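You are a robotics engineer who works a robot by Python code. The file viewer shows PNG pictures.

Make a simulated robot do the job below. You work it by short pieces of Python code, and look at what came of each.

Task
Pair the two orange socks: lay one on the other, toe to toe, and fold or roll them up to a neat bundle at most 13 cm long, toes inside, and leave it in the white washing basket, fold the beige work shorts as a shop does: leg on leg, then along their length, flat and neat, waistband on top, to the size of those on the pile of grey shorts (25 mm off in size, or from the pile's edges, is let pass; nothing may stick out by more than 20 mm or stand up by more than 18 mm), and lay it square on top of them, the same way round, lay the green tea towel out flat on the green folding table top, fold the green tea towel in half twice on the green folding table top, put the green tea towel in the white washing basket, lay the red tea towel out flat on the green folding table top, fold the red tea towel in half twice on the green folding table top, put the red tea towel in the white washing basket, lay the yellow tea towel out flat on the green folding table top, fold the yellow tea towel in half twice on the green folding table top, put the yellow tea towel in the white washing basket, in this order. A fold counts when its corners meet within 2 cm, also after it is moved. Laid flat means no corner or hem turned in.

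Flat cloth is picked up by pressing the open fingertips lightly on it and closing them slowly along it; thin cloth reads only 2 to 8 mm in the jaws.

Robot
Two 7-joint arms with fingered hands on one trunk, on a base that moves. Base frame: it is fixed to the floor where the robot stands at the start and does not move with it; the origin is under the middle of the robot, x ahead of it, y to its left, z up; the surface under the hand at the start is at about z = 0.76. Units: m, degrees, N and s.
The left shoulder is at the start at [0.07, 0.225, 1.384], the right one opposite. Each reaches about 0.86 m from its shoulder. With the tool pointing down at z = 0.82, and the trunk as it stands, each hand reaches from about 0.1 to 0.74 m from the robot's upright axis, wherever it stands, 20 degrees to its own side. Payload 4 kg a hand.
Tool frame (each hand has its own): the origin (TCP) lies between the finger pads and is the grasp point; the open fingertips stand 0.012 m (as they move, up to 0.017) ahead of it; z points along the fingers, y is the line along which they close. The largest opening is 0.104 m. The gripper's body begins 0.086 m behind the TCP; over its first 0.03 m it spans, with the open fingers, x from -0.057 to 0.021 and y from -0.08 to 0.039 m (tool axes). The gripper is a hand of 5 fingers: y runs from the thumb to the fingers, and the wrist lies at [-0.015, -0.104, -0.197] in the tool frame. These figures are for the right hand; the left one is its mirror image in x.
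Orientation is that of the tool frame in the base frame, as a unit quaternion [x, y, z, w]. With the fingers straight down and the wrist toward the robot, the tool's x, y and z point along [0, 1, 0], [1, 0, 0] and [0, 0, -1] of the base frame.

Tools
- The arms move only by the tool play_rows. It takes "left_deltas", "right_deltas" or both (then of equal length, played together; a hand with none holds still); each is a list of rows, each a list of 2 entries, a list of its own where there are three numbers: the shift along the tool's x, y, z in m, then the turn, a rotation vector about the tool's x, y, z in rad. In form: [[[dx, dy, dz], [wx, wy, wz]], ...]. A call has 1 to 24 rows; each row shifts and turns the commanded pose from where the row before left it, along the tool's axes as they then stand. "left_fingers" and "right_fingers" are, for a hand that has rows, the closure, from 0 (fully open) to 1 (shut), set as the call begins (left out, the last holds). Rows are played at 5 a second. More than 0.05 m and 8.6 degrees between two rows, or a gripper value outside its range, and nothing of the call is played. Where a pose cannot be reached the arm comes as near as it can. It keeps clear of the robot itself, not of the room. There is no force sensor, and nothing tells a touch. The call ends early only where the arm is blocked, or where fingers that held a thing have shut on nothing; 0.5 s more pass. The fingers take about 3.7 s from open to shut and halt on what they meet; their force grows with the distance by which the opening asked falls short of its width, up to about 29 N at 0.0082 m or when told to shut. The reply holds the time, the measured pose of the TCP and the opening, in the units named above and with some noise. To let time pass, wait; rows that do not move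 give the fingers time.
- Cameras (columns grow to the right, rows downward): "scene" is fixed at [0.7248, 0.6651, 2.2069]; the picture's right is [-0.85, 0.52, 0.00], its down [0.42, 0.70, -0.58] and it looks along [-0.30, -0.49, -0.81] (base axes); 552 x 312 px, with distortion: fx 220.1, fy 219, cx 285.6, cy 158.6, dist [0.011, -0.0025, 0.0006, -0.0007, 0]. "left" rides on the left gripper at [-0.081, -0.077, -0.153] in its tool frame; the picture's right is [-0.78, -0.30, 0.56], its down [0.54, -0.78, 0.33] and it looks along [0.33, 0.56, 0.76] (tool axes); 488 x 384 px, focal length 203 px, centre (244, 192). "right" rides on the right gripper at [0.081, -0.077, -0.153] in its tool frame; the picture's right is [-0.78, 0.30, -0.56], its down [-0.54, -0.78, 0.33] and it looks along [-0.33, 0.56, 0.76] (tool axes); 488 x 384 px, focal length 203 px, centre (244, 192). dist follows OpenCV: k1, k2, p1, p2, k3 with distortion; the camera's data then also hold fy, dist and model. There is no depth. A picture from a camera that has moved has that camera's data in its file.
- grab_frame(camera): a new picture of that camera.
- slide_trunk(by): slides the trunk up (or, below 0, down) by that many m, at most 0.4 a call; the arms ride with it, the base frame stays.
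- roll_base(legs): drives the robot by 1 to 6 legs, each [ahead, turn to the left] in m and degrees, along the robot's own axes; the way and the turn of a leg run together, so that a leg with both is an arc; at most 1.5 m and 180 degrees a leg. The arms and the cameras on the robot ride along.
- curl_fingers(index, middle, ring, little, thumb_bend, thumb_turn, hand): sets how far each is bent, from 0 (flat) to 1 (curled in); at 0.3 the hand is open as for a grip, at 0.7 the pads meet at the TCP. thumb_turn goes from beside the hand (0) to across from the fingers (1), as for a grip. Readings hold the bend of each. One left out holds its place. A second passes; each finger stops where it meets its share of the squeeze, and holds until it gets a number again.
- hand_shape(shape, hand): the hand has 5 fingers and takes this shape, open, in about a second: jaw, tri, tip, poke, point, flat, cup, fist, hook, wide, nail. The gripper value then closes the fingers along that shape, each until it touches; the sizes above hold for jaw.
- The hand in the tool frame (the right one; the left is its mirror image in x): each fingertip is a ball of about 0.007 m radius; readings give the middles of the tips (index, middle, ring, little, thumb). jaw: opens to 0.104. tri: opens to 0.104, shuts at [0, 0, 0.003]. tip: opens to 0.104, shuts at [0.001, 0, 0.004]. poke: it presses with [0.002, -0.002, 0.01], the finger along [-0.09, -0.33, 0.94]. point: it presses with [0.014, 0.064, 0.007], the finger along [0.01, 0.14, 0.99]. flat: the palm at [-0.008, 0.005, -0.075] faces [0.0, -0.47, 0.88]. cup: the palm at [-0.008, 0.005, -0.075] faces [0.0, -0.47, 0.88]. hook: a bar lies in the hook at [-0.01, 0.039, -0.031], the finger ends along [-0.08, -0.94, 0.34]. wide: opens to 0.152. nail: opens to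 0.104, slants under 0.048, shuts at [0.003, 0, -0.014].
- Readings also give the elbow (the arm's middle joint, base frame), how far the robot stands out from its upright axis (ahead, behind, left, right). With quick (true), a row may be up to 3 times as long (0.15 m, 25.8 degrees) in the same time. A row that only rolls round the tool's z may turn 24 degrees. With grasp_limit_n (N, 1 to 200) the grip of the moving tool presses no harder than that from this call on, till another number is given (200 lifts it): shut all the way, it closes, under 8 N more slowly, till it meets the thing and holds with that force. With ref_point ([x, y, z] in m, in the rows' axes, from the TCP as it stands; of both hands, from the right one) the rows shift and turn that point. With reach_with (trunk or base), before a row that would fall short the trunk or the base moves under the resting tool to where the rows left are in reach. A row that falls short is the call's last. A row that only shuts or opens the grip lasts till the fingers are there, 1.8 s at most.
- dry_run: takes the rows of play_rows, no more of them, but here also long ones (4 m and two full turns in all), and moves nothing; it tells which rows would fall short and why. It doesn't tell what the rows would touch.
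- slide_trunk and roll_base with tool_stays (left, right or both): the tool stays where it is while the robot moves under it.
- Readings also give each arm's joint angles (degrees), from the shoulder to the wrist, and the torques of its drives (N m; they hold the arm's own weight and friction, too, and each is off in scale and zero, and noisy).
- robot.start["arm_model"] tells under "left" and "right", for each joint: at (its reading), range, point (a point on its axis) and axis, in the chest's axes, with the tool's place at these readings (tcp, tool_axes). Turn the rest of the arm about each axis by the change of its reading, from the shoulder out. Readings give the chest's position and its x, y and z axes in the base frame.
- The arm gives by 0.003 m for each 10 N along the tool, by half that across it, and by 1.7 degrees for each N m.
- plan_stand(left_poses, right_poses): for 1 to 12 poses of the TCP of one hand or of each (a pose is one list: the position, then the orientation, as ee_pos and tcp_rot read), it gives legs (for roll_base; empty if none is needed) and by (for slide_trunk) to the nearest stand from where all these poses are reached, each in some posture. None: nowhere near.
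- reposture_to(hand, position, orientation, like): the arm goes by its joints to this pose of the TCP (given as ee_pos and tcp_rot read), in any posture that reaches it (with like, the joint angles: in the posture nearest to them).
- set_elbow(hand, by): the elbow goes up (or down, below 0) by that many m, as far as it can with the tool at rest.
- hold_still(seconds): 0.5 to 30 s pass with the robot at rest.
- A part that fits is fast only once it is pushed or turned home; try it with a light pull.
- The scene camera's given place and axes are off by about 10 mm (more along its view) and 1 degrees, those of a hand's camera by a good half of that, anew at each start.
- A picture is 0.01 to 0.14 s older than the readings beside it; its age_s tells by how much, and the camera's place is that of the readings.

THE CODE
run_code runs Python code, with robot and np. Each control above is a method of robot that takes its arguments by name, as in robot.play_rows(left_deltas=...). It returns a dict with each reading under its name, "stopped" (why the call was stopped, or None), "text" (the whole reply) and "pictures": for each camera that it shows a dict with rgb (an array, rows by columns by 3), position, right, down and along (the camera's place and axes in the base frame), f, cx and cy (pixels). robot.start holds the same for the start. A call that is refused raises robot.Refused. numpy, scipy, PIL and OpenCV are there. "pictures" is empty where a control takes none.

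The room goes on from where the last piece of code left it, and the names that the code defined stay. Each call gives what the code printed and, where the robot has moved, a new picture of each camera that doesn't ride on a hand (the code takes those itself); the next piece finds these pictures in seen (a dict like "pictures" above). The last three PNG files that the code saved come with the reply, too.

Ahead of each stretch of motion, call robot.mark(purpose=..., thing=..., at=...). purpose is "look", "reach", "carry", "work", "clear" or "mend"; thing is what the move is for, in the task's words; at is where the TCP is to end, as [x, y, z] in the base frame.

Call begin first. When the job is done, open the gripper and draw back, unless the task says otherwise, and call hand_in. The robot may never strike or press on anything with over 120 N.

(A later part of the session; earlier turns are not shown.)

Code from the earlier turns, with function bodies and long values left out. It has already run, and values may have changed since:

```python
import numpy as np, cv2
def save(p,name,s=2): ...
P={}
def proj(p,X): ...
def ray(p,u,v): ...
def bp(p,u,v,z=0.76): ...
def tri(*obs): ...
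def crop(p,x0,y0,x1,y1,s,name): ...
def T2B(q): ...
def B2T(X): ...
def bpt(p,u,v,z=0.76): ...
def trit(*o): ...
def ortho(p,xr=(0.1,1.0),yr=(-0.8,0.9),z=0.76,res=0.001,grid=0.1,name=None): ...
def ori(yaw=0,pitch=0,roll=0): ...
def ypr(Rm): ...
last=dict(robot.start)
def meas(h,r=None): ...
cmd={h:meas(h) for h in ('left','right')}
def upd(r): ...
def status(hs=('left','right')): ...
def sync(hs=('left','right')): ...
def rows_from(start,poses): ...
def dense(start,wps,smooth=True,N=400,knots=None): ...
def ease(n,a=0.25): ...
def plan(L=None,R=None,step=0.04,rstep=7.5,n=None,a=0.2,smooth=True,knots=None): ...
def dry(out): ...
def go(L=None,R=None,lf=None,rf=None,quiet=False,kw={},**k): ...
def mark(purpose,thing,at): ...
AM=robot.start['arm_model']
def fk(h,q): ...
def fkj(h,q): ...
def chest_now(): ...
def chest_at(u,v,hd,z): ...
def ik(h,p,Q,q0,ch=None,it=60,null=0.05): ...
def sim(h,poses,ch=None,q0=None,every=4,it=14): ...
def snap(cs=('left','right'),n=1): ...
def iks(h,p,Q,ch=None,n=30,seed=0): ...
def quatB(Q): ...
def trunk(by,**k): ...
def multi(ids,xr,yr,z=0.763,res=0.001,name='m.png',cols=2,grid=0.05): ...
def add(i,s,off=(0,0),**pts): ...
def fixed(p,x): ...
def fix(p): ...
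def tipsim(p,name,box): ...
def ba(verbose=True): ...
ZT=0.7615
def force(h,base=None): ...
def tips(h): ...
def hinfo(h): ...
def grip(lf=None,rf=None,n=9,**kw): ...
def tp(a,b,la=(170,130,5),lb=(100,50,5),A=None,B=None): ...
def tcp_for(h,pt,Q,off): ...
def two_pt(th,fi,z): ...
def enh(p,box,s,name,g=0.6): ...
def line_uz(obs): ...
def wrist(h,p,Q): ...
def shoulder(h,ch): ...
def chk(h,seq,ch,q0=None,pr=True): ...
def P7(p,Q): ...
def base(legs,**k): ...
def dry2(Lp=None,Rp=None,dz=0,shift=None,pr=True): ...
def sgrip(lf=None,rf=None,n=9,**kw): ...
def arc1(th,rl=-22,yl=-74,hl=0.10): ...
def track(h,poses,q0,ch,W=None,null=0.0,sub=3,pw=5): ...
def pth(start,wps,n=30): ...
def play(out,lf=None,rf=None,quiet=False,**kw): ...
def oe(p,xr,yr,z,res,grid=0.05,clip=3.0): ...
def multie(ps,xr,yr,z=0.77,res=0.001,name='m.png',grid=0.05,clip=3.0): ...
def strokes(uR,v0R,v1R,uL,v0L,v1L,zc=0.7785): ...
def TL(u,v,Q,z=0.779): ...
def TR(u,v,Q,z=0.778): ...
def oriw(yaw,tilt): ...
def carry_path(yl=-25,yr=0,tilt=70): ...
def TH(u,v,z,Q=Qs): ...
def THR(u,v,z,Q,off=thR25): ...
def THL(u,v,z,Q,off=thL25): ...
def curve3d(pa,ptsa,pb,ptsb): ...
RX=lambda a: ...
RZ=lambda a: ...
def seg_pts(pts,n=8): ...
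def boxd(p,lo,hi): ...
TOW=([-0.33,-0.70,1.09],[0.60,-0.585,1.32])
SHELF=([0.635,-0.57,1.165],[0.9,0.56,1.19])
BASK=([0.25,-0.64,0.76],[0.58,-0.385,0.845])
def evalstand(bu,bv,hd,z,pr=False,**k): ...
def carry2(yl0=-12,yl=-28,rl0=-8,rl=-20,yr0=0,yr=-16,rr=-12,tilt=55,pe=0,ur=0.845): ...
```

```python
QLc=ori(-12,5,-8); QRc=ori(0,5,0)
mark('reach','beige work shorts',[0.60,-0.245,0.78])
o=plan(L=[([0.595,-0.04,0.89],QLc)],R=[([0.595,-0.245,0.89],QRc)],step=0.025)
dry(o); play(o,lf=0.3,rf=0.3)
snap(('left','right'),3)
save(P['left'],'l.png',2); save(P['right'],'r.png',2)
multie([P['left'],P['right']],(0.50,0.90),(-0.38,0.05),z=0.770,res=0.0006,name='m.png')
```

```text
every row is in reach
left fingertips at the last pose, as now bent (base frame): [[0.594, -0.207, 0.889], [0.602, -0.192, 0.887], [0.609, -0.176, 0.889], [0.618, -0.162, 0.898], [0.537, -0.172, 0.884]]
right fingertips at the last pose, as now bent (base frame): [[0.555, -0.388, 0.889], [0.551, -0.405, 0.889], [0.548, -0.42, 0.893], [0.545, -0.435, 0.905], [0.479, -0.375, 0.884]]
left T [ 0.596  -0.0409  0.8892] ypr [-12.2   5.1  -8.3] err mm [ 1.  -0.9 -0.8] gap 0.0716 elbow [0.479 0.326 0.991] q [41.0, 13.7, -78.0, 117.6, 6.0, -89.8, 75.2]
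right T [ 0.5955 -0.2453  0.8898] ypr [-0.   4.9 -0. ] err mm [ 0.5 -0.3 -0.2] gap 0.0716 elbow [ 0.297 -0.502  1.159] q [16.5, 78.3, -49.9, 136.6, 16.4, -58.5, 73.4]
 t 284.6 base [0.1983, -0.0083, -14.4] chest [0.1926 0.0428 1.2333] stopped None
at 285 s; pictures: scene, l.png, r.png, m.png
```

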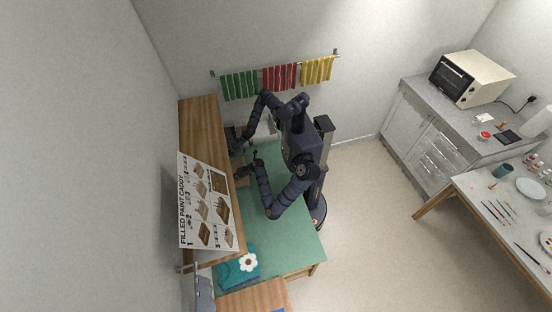

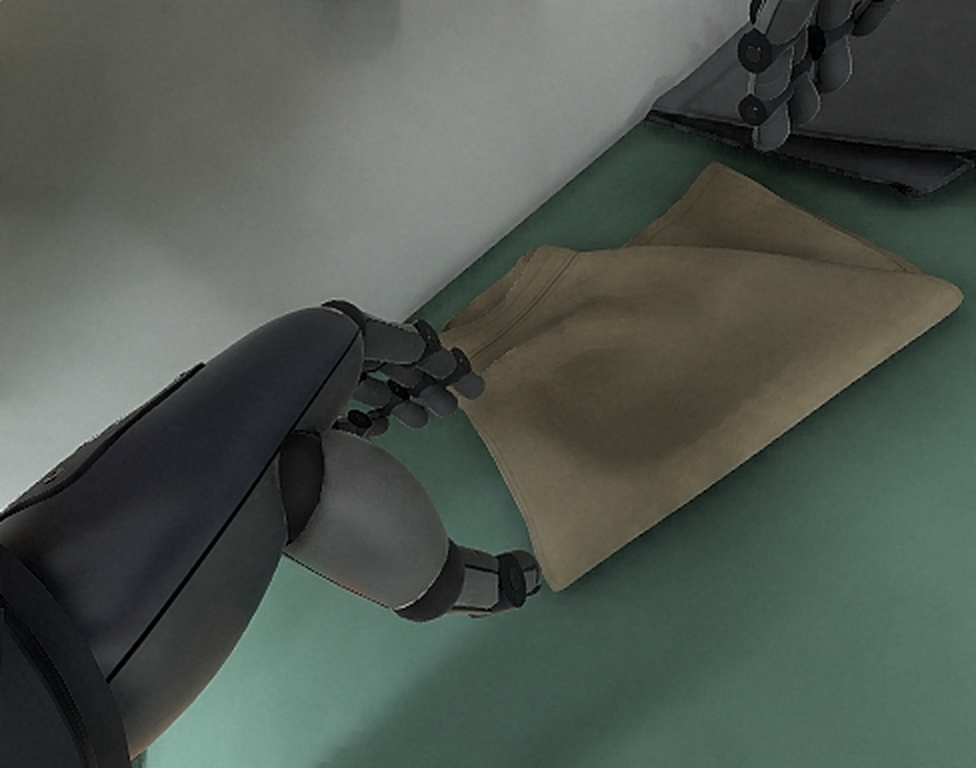

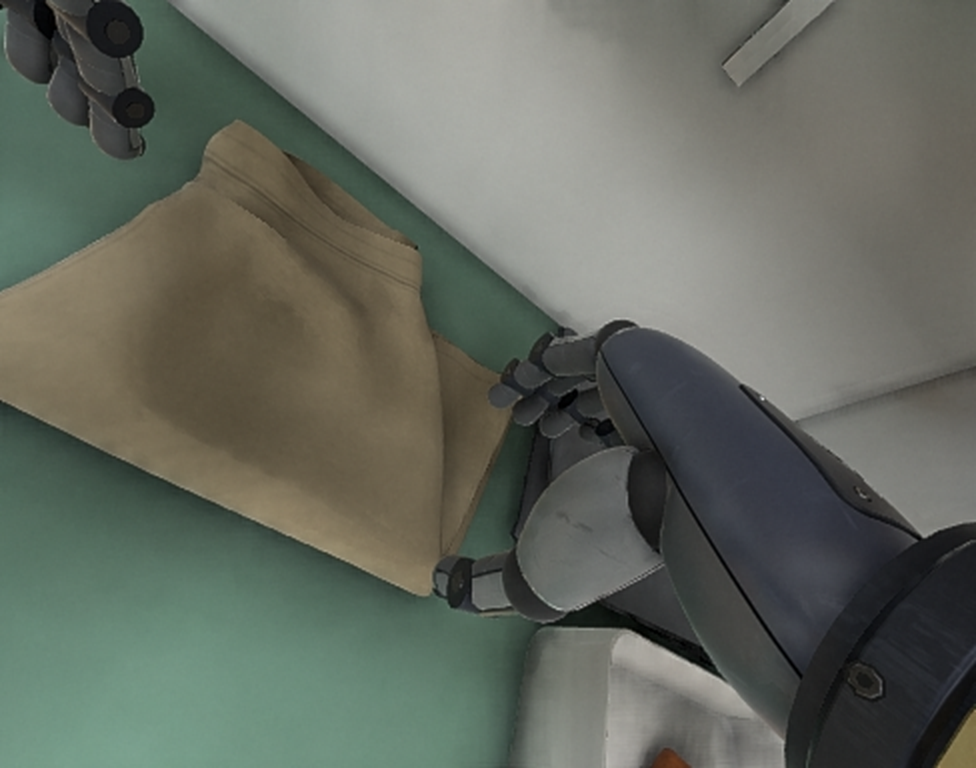

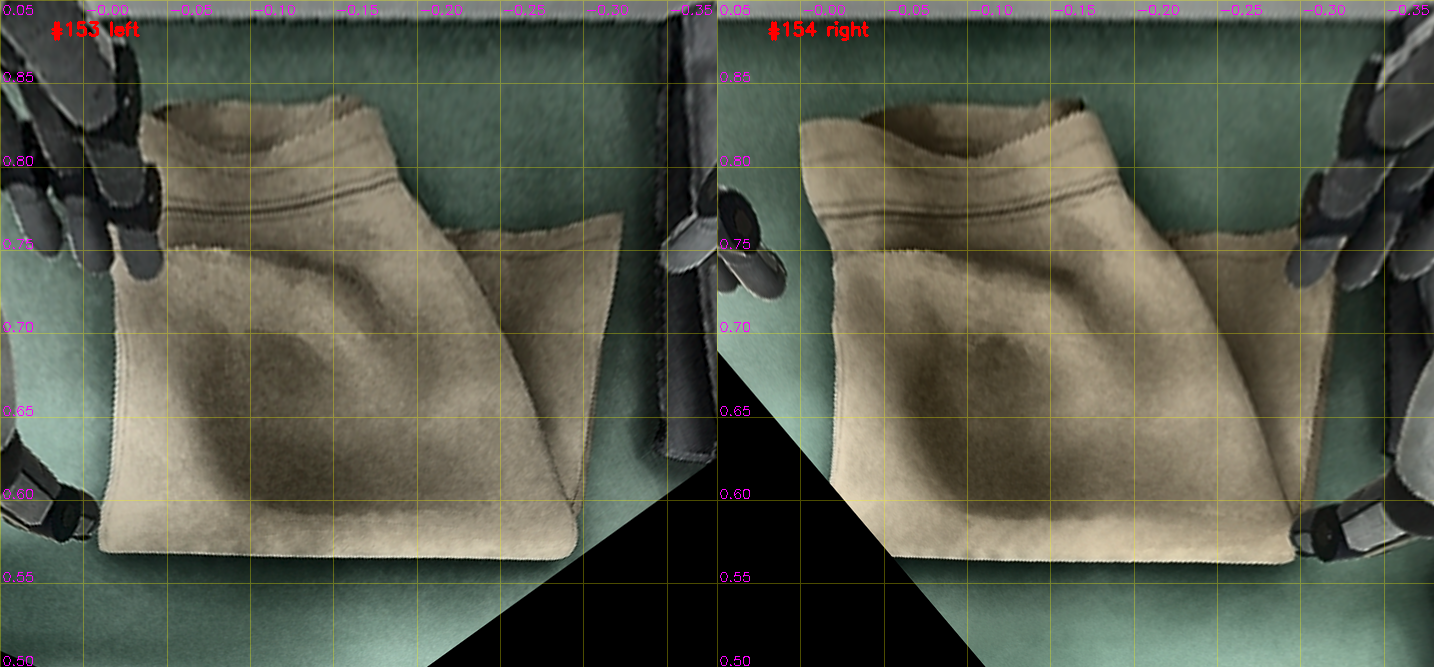

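```python
l,r=P['left'],P['right']
print(trit((l,479,147),(r,215.5,295)), trit((l,461,136.5),(r,221,278)), trit((l,288,126),(r,209.5,143.5)))
enh(l,(400,110,488,190),9,'a.png'); enh(r,(180,240,260,315),10,'b.png')
def sweep(pa,pb,xr,yr,zs,res=0.002,win=15):
    best=None
    sc=[]
    for z in zs:
        a=cv2.cvtColor(ortho(pa,xr,yr,z,res,0),cv2.COLOR_RGB2GRAY).astype(np.float32); b=cv2.cvtColor(ortho(pb,xr,yr,z,res,0),cv2.COLOR_RGB2GRAY).astype(np.float32)
        f=lambda x: cv2.blur(x,(win,win))
        a=cv2.GaussianBlur(a,(0,0),0.8); b=cv2.GaussianBlur(b,(0,0),0.8)
        ma,mb=f(a),f(b); sc.append((f(a*b)-ma*mb)/np.sqrt(np.maximum(f(a*a)-ma*ma,0.3)*np.maximum(f(b*b)-mb*mb,0.3)))
    sc=np.array(sc); return np.array(zs)[sc.argmax(0)],sc.max(0)
zs=np.arange(0.75,0.82,0.002)
Z,S=sweep(l,r,(0.54,0.86),(-0.33,0.01),zs)
for i in range(5,Z.shape[0],10): print('%.2f'%(0.86-i*0.002),' '.join(('%3d'%round((Z[i,j]-ZT)*1000) if S[i,j]>0.85 else '  .') for j in range(5,Z.shape[1],10)))
print('    ',' '.join('%3d'%round(100*(0.01-j*0.002)) for j in range(5,Z.shape[1],10)))
```

```text
(array([ 0.5724, -0.3035,  0.7549]), [0.0013, 0.0013]) (array([ 0.5911, -0.2974,  0.7675]), [0.0001, 0.0001]) (array([ 0.7998, -0.1901,  0.7656]), [0.0003, 0.0003])
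0.85   .  41  37  33  33  33  51  53  53  33  35  35  49  39  39  33  53
0.83   .   .  51  49  51  47  49  49  49  51  51  51  37  37  51  53   .
0.81   .   .   .  57  57  51  51  51  51   7   3  -5  51  51 -11   .  19
0.79   .   .   .  31  21   5  49   .   .   9   7   7  57   5  -3  35   .
0.77   .   .   . -11   .  25  -3  -9 -11  -1  11  17  39  17   .   .   .
0.75   .   .   .   .  13  43  17  11   9  -3  17  15   7   .   .   . -11
0.73   3  -1   .   .  31  31  19   3 -11   1  27  11   9   .   . -11   5
0.71   5   7  15  19  -5  39  35   1   3  -1  23   3   9   5  -3 -11  -5
0.69   3   3   9  -5   5  19  13  13   7  -1  -3  -9  13   5   5 -11  -7
0.67   3   3  13  15  13   .   .  23  11  13  -1  -1  19   5   3  -7  -7
0.65   .  -1  15  23  15   .   .  37   5   1 -11  -9  29   7  -1  -7  -9
0.63   .   .  13  29  11   .   .   9   1  13  19   9  -5  13  -1   . -11
0.61   .   .   .  33  17  17  -7  41  23  11 -11 -11  13  21   1   .   .
0.59   .   .   .  -3  25  23  29  15  33  15   9  21  13 -11  -3   .   .
0.57   .   .   .   .  23  39  35  35  33  57  57  41  39  29   .   .   .
0.55   .   .   .   .   .  -7 -11  -9 -11 -11  51  57 -11 -11   .   .   .
       0  -2  -4  -6  -8 -10 -12 -14 -16 -18 -20 -22 -24 -26 -28 -30 -32
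at 285 s; pictures: a.png, b.png
```

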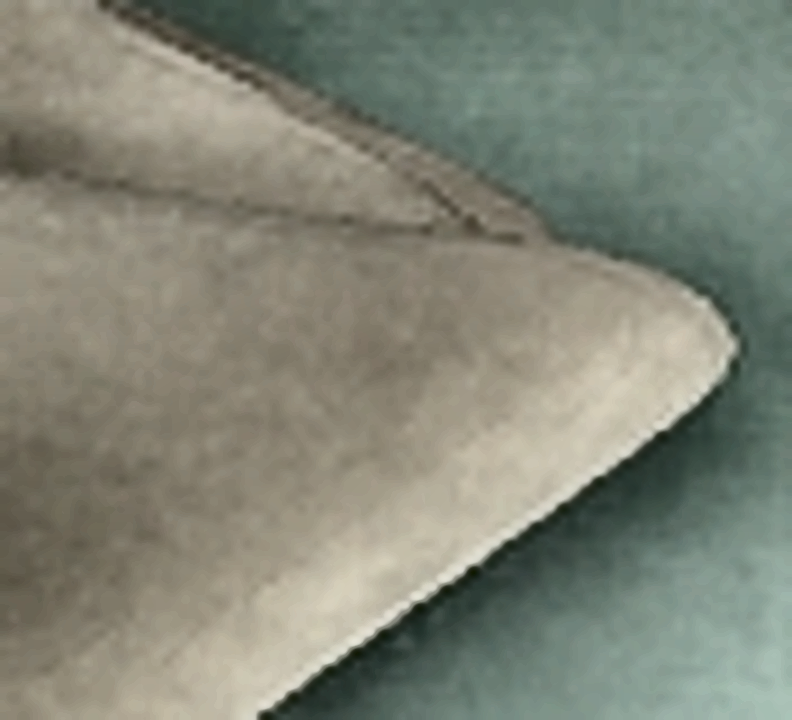

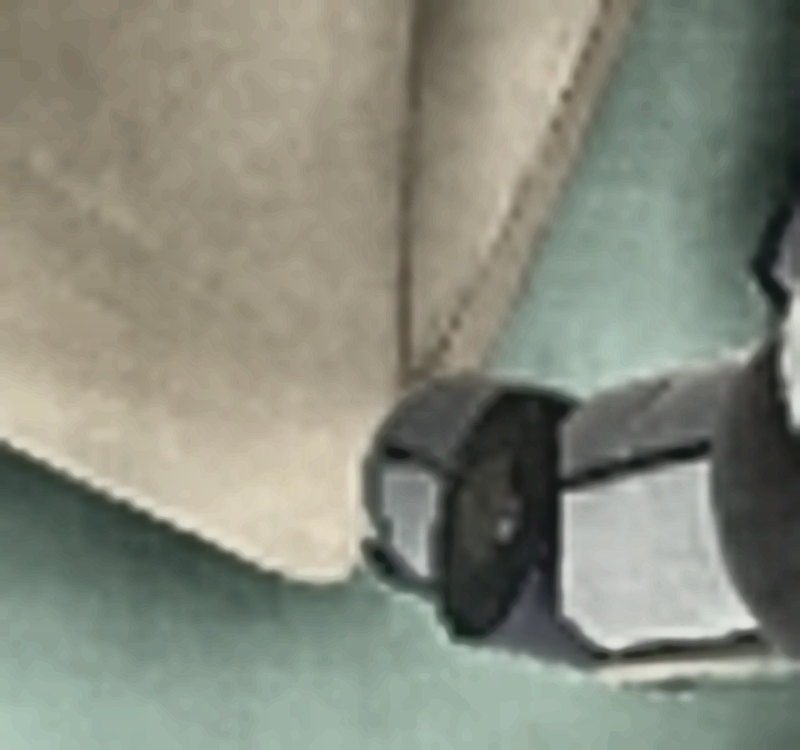

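```python
want={h:cmd[h] for h in cmd}
base([[0,-27]],tool_stays='both'); sync()
trunk(-0.053); sync(); status()
snap(('left','right'),3)
multie([P['left'],P['right']],(0.50,0.90),(-0.38,0.05),z=0.770,res=0.0006,name='m.png')
save(P['left'],'l.png',2); save(P['right'],'r.png',2)
```

```text
left T [ 0.5955 -0.04    0.8894] ypr [-11.8   5.   -8.1] err mm [ 0.5 -0.  -0.6] gap 0.0716 elbow [0.574 0.318 1.008] q [31.4, 38.9, -69.8, 136.1, 0.7, -99.5, 90.6]
right T [ 0.596  -0.2445  0.8898] ypr [-0.2  4.9 -0. ] err mm [ 1.   0.5 -0.2] gap 0.0716 elbow [ 0.226 -0.439  1.03 ] q [39.3, 37.9, -60.8, 117.9, 26.1, -68.6, 41.7]
 t 289.2 base [0.1976, -0.0036, -41.7] chest [0.1924 0.0429 1.2335] stopped None
base T [0.1924 0.0453] -27.400000000000002
left T [ 0.595  -0.0399  0.8372] ypr [-11.8   5.   -8.1] err mm [0. 0. 0.] gap 0.0716 elbow [0.573 0.317 0.955] q [31.4, 38.8, -69.9, 136.1, 0.7, -99.6, 90.5]
right T [ 0.5962 -0.2443  0.8373] ypr [-0.2  4.9 -0. ] err mm [0. 0. 0.] gap 0.0716 elbow [ 0.226 -0.439  0.977] q [39.3, 37.9, -60.8, 117.8, 26.1, -68.6, 41.7]
 t 290.4 base [0.1976, -0.0036, -41.6] chest [0.1921 0.0431 1.1811] stopped None
left T [ 0.595  -0.0399  0.8372] ypr [-11.8   5.   -8.1] err mm [0. 0. 0.] gap 0.0716 elbow [0.573 0.317 0.955] q [31.4, 38.8, -69.9, 136.1, 0.7, -99.6, 90.5]
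right T [ 0.5962 -0.2443  0.8373] ypr [-0.2  4.9 -0. ] err mm [0. 0. 0.] gap 0.0716 elbow [ 0.226 -0.439  0.977] q [39.3, 37.9, -60.8, 117.8, 26.1, -68.6, 41.7]
 t 290.4 base [0.1976, -0.0036, -41.6] chest [0.1921 0.0431 1.1811] stopped None
at 290 s; pictures: scene, m.png, l.png, r.png
```

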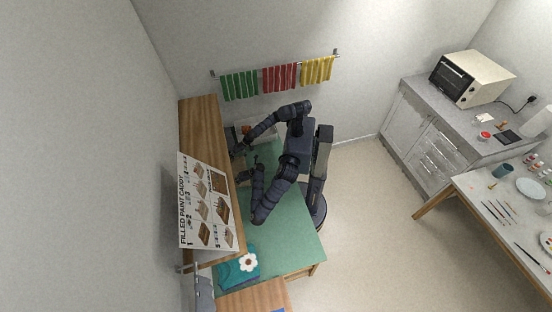

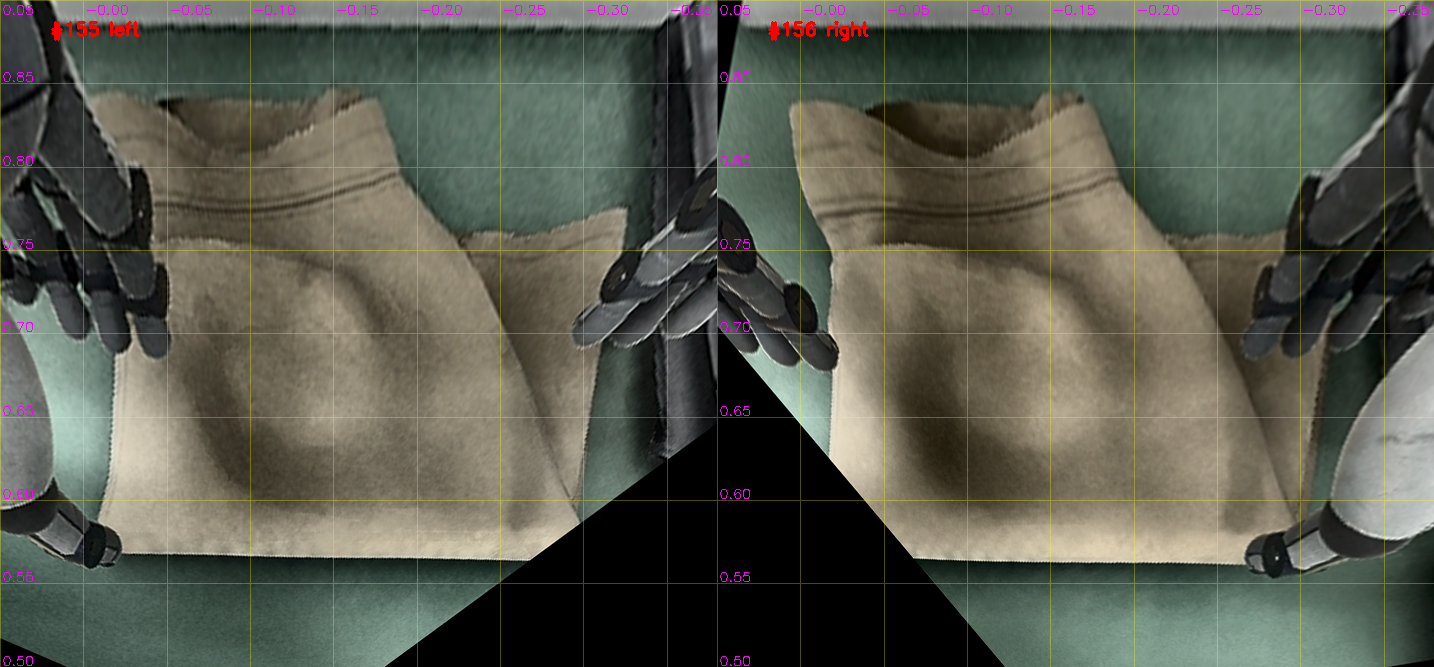

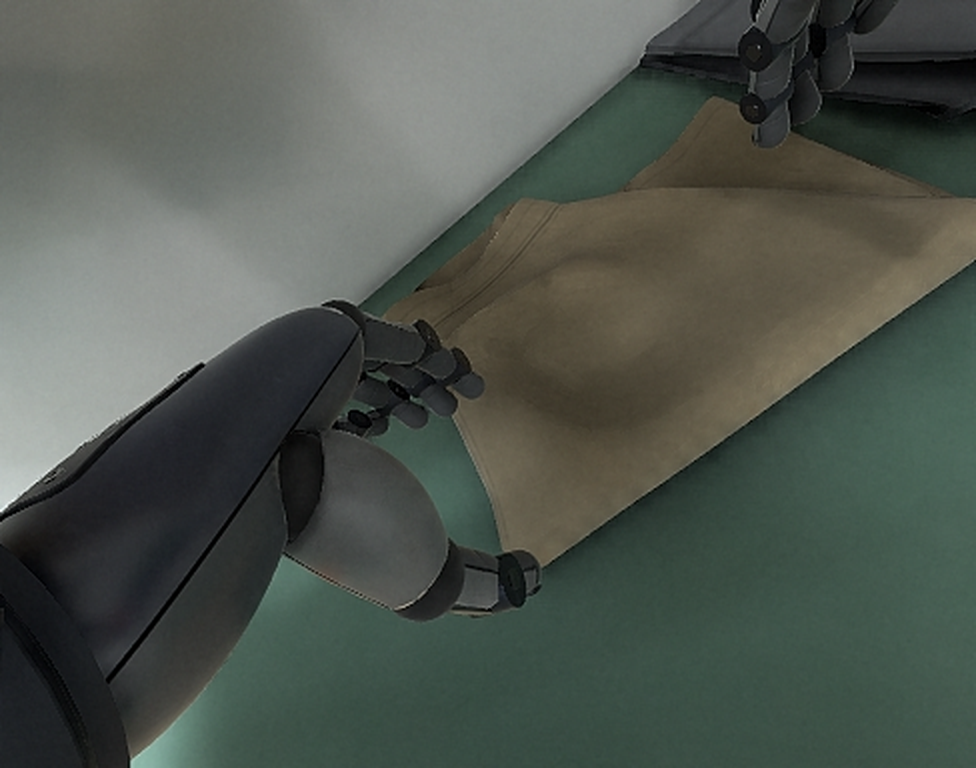

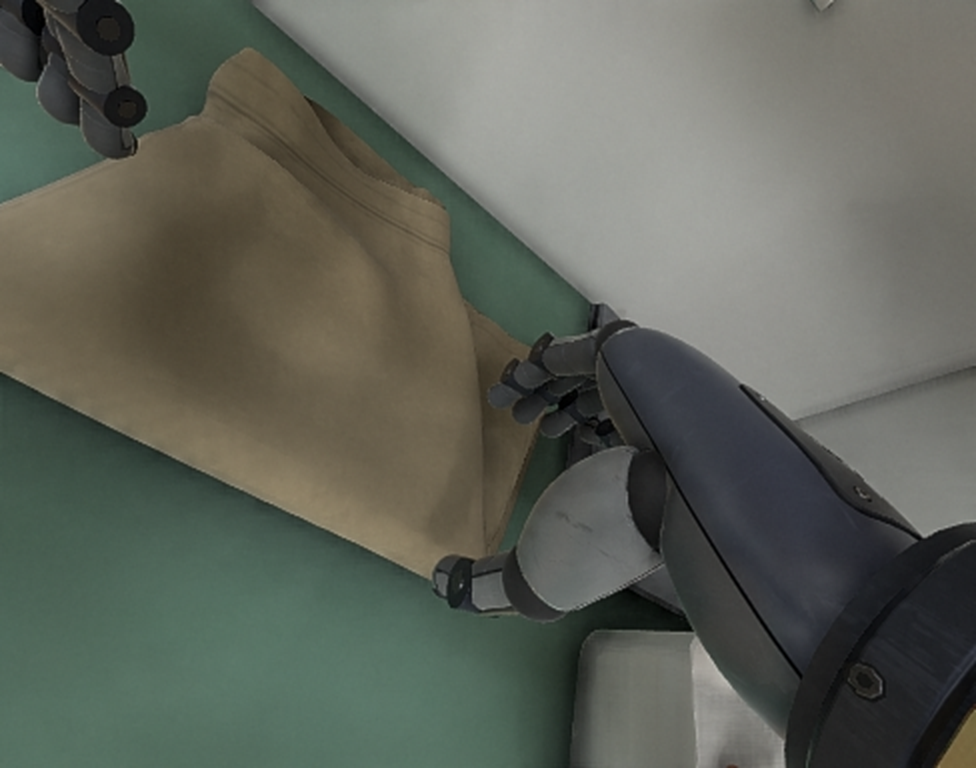

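```python
tauL0=np.array(last['left_joint torques']); tauR0=np.array(last['right_joint torques'])
pL=np.array([0.598,-0.045,0.7765]); pR=np.array([0.593,-0.245,0.7755])
go(L=[(pL+[-0.002,0,0.02],QLc),(pL,QLc)],R=[(pR+[-0.002,0,0.02],QRc),(pR,QRc)],step=0.016)
print('F',force('left',tauL0).round(1),force('right',tauR0).round(1)); hinfo('left'); hinfo('right')
snap(('left','right'),2)
save(P['left'],'l.png',2); save(P['right'],'r.png',2)
```

```text
left T [ 0.5974 -0.0453  0.7779] ypr [-11.9   5.4  -8.1] err mm [-0.6 -0.3  1.4] gap 0.0716 elbow [0.555 0.324 0.942] q [26.6, 38.4, -72.9, 127.4, -6.2, -90.2, 92.8]
right T [ 0.5923 -0.2447  0.776 ] ypr [-0.2  5.  -0.1] err mm [-0.7  0.3  0.5] gap 0.0716 elbow [ 0.21  -0.425  0.958] q [33.3, 37.1, -62.8, 111.7, 19.6, -60.2, 41.6]
 t 291.9 base [0.1976, -0.0036, -41.6] chest [0.1913 0.0431 1.1812] stopped None
F [-0.9  2.4 -2.8] [-2.4  0.2  0.5]
left tips tool [[-0.0068, 0.0432, 0.0046], [0.0108, 0.0428, 0.0043], [0.0266, 0.043, -0.0001], [0.0437, 0.0455, -0.0123], [-0.0007, -0.044, 0.0027]] bend [0.42, 0.42, 0.42, 0.43, 0.43, 0.99] 
   tip bottom z [0.7714 0.7692 0.7713 0.7812 0.7642] tau [6.69, 4.0, 3.28, 3.47, -0.22, -0.39, 0.11]
right tips tool [[0.0064, 0.043, 0.0039], [-0.0105, 0.0436, 0.0037], [-0.0275, 0.0438, -0.0005], [-0.0425, 0.0455, -0.0126], [-0.0001, -0.0437, 0.0023]] bend [0.42, 0.42, 0.42, 0.43, 0.42, 0.99] 
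   tip bottom z [0.7688 0.7691 0.7734 0.7856 0.7629] tau [10.94, 1.83, 4.34, 6.51, -0.57, 0.96, 0.03]
at 292 s; pictures: scene, l.png, r.png
```

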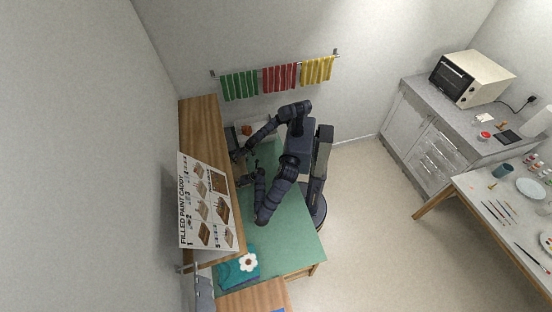

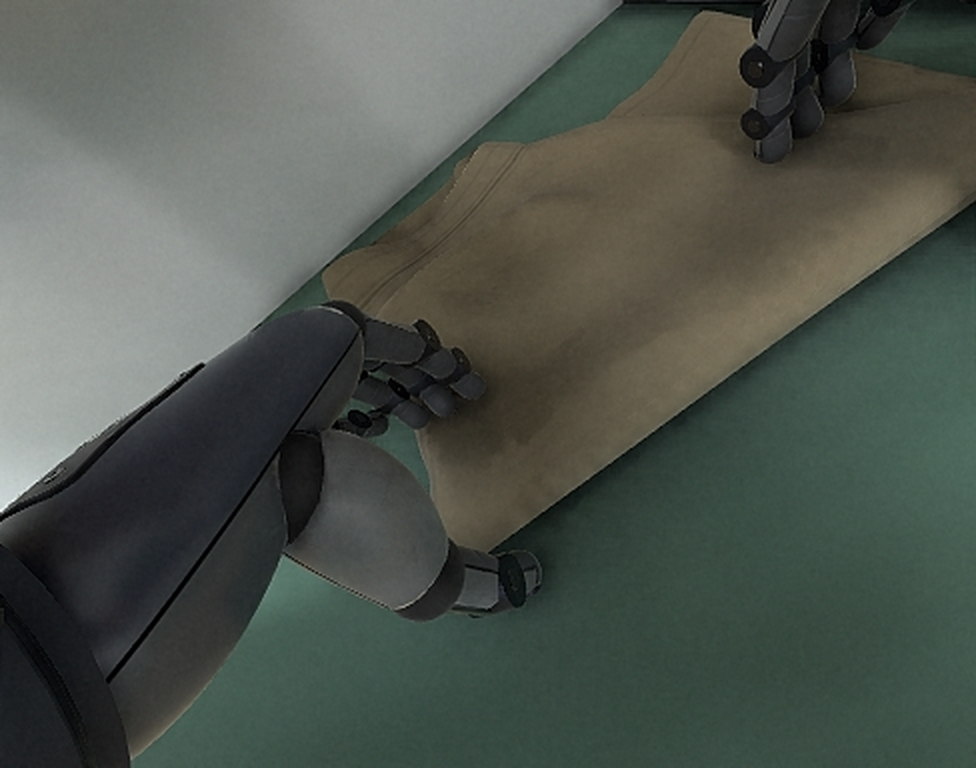

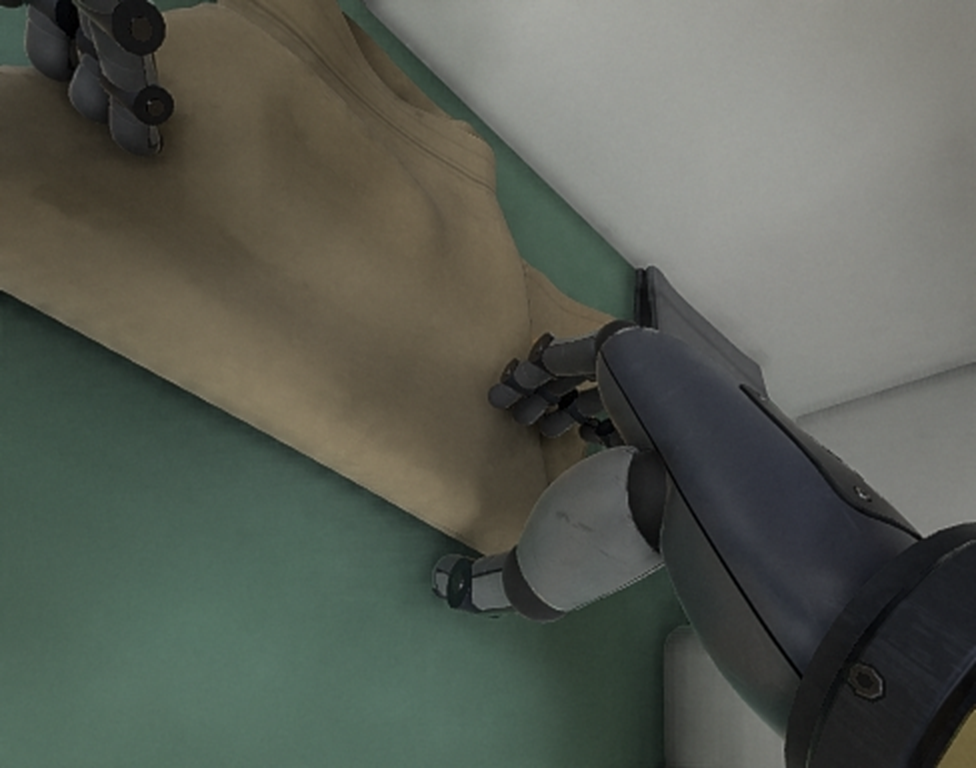

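```python
o={'left':[(pL+[0,0,-0.0005+0.0015*max(0,(i-6)/8)],QLc) for i in range(14)],'right':[(pR+[0,0,-0.001+0.0015*max(0,(i-6)/8)],QRc) for i in range(14)]}
try: play(o,lf=1.0,rf=1.0)
except RuntimeError as e: print(e)
hinfo('left'); hinfo('right')
snap(('left','right'),2)
save(P['left'],'l.png',2); save(P['right'],'r.png',2)
multie([P['left'],P['right']],(0.50,0.90),(-0.38,0.05),z=0.770,res=0.0006,name='m.png')
```

```text
left T [ 0.6001 -0.0453  0.7786] ypr [-11.8   5.5  -8.2] err mm [ 2.1 -0.3  1.3] gap 0.0164 elbow [0.556 0.324 0.943] q [26.8, 38.6, -72.6, 127.4, -5.9, -90.0, 92.8]
right T [ 0.5932 -0.2446  0.7779] ypr [-0.   5.3 -0.1] err mm [0.2 0.4 2.1] gap 0.0114 elbow [ 0.21  -0.426  0.958] q [33.4, 37.2, -62.6, 112.0, 19.6, -60.2, 41.6]
 t 295.7 base [0.1976, -0.0036, -41.6] chest [0.192  0.0433 1.1811] stopped None
left tips tool [[-0.0062, 0.0108, 0.0048], [0.0113, 0.0169, 0.0051], [0.0286, 0.001, 0.0008], [0.0433, 0.0434, -0.0137], [-0.0005, -0.0204, 0.0024]] bend [0.65, 0.62, 0.71, 0.44, 0.62, 1.0] 
   tip bottom z [0.7688 0.7666 0.7669 0.7831 0.7674] tau [6.14, 3.69, 2.54, 4.37, 0.51, -0.21, -0.08]
right tips tool [[0.0064, 0.0124, 0.0039], [-0.0107, 0.0127, 0.0039], [-0.0274, -0.0001, 0.0009], [-0.0434, 0.043, -0.0115], [-0.0002, -0.017, 0.0037]] bend [0.65, 0.65, 0.72, 0.44, 0.65, 1.0] 
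   tip bottom z [0.7682 0.7682 0.77   0.7864 0.7656] tau [8.88, 3.15, 3.18, 4.98, -0.11, -0.13, -0.03]
at 296 s; pictures: scene, l.png, r.png, m.png
```

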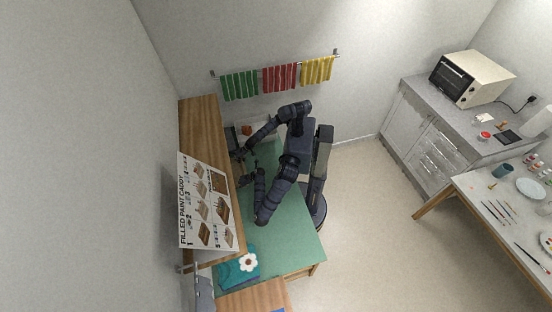

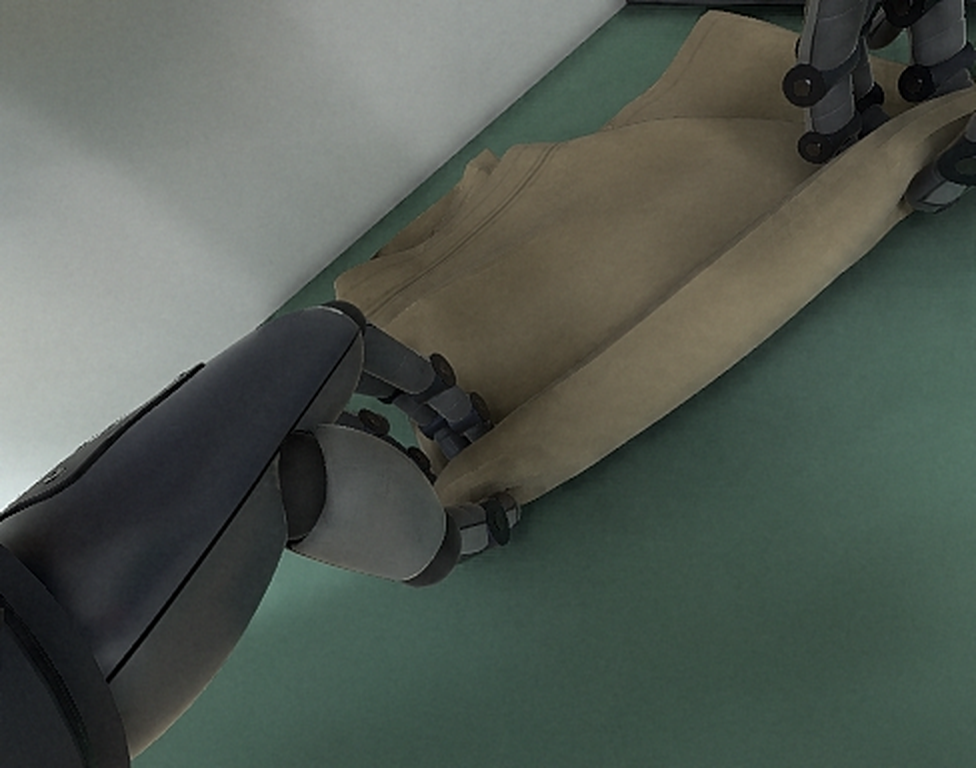

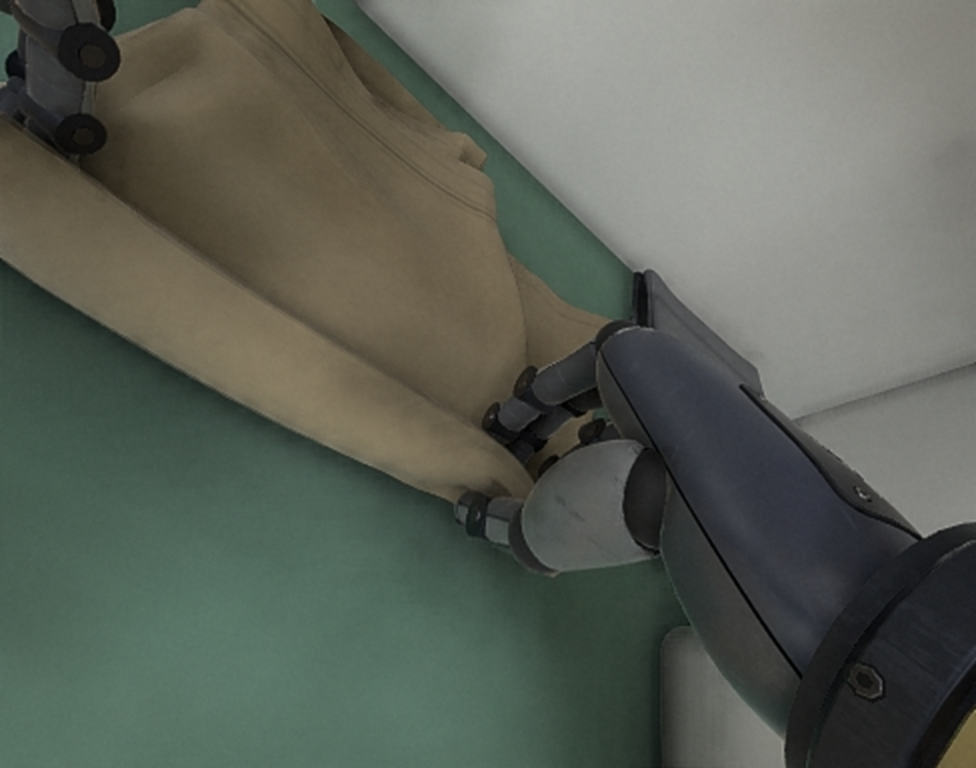

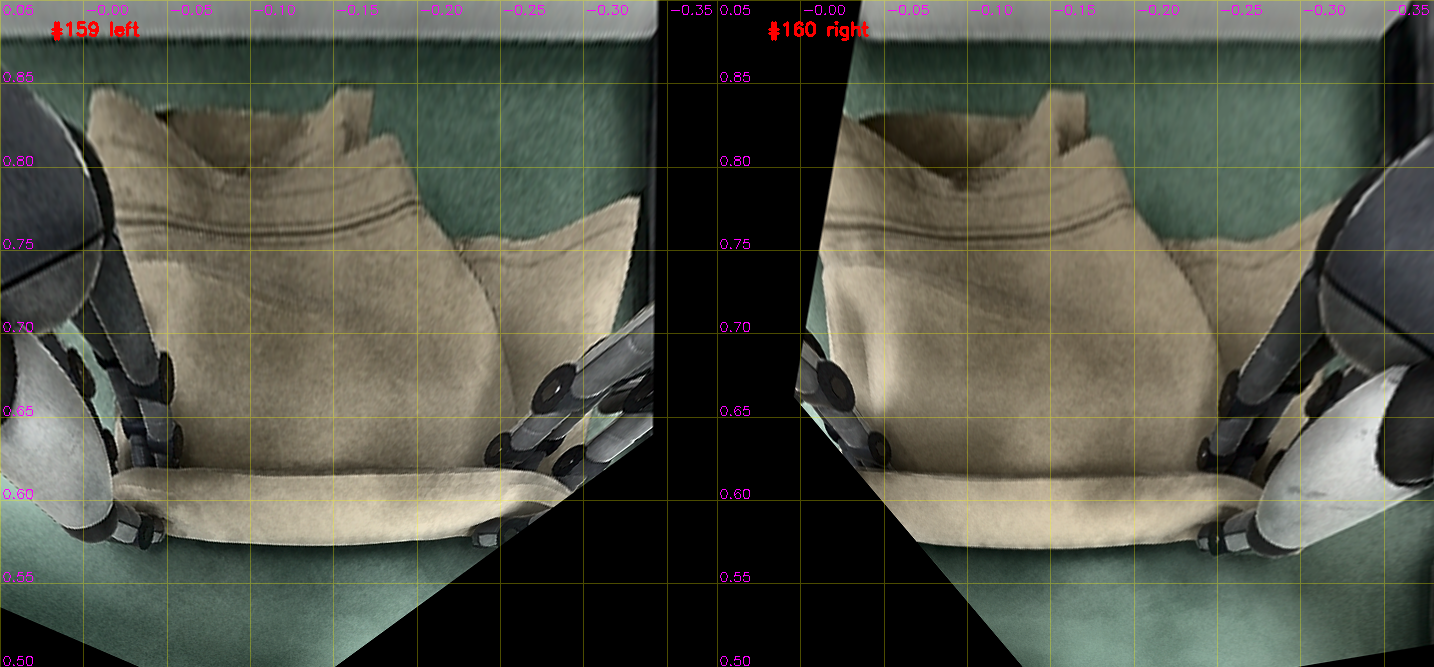

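```python
mark('carry','beige work shorts',[0.645,-0.583,0.805])
o=plan(L=[([0.612,-0.045,0.81],ori(-12,8,-8)),([0.685,-0.048,0.90],ori(-12,18,-8))],R=[([0.607,-0.245,0.81],ori(0,8,0)),([0.682,-0.25,0.90],ori(0,18,0))],step=0.02)
dry(o); play(o)
snap(('left','right'),2)
save(P['left'],'l.png',2); save(P['right'],'r.png',2)
```

```text
every row is in reach
left fingertips at the last pose, as now bent (base frame): [[0.66, -0.226, 0.9], [0.669, -0.212, 0.899], [0.671, -0.194, 0.898], [0.706, -0.193, 0.918], [0.641, -0.213, 0.894]]
right fingertips at the last pose, as now bent (base frame): [[0.612, -0.408, 0.899], [0.609, -0.425, 0.9], [0.595, -0.438, 0.901], [0.624, -0.462, 0.925], [0.588, -0.407, 0.892]]
left T [ 0.6856 -0.0476  0.8994] ypr [-11.9  18.2  -8.1] err mm [ 0.6  0.4 -0.6] gap 0.0096 elbow [0.6   0.325 0.988] q [38.8, 42.9, -65.0, 133.5, -1.0, -93.7, 85.3]
right T [ 0.6826 -0.2499  0.8996] ypr [-0.2 17.9 -0. ] err mm [ 0.6  0.1 -0.4] gap 0.0044 elbow [ 0.268 -0.428  0.983] q [44.7, 32.0, -57.5, 110.6, 22.4, -61.0, 40.2]
 t 298.6 base [0.1976, -0.0036, -41.6] chest [0.1925 0.043  1.181 ] stopped None
at 299 s; pictures: scene, l.png, r.png
```

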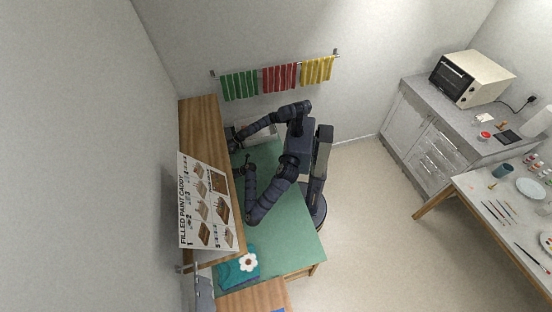

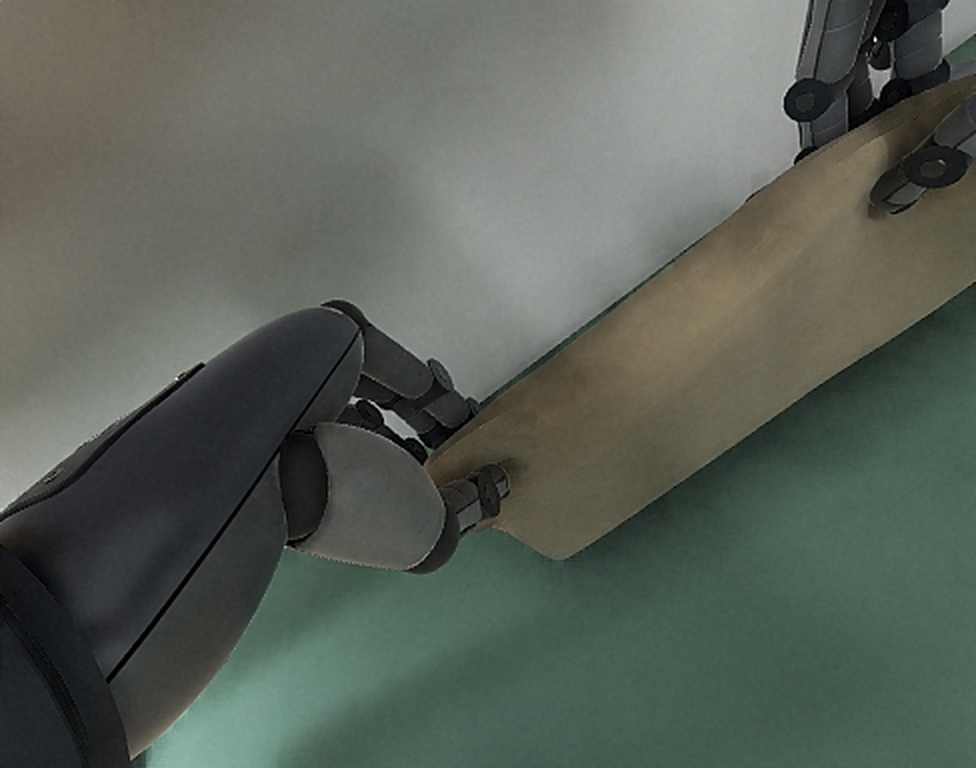

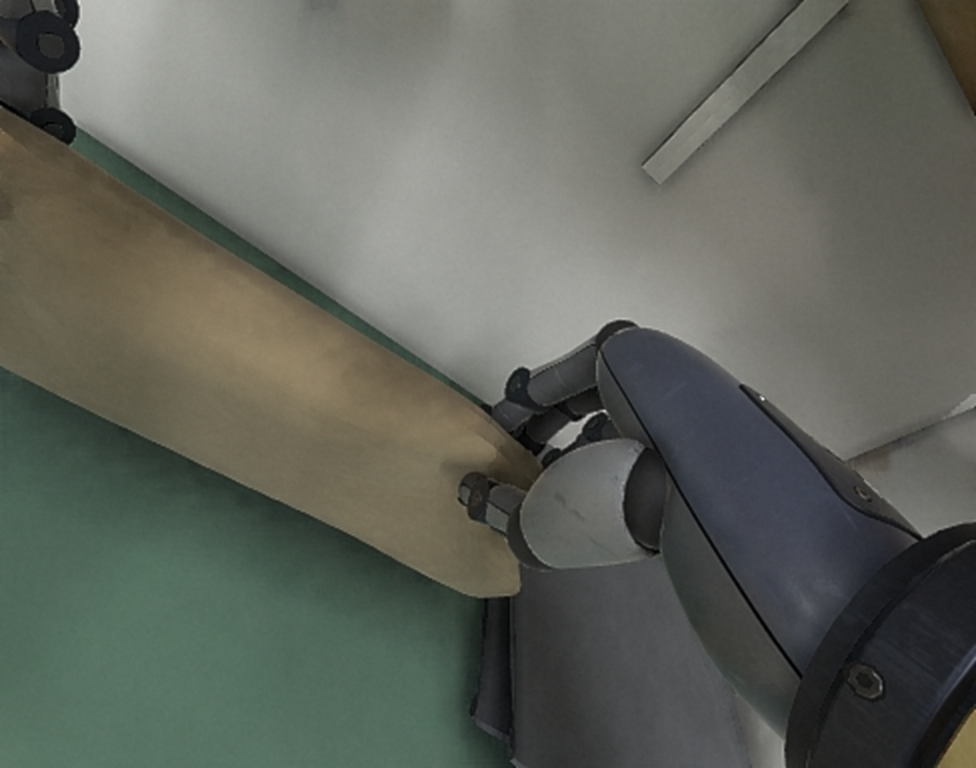

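```python
o=plan(L=[([0.745,-0.055,0.975],ori(-12,40,-8)),([0.80,-0.12,1.03],ori(-14,55,-9))],R=[([0.743,-0.258,0.975],ori(-3,40,-1)),([0.80,-0.323,1.03],ori(-7,55,-3))],step=0.022)
dry(o); play(o)
snap(('left','right'),3)
save(P['left'],'l.png',2); save(P['right'],'r.png',2)
```

```text
every row is in reach
left fingertips at the last pose, as now bent (base frame): [[0.752, -0.323, 1.036], [0.76, -0.308, 1.037], [0.765, -0.292, 1.031], [0.782, -0.283, 1.063], [0.742, -0.313, 1.023]]
right fingertips at the last pose, as now bent (base frame): [[0.708, -0.505, 1.035], [0.7, -0.525, 1.035], [0.687, -0.537, 1.033], [0.689, -0.554, 1.069], [0.694, -0.507, 1.022]]
left T [ 0.8008 -0.1204  1.029 ] ypr [-13.7  55.   -9.4] err mm [ 0.8 -0.4 -1. ] gap 0.0096 elbow [0.631 0.283 1.011] q [49.7, 37.7, -68.2, 118.5, -30.2, -77.6, 85.9]
right T [ 0.8006 -0.3231  1.0293] ypr [-7.2 55.2 -3. ] err mm [ 0.6 -0.1 -0.7] gap 0.0042 elbow [ 0.297 -0.385  0.958] q [41.7, 21.8, -43.8, 96.1, -15.3, -34.1, 52.5]
 t 302.2 base [0.1976, -0.0036, -41.6] chest [0.1927 0.0428 1.1812] stopped None
at 303 s; pictures: scene, l.png, r.png
```

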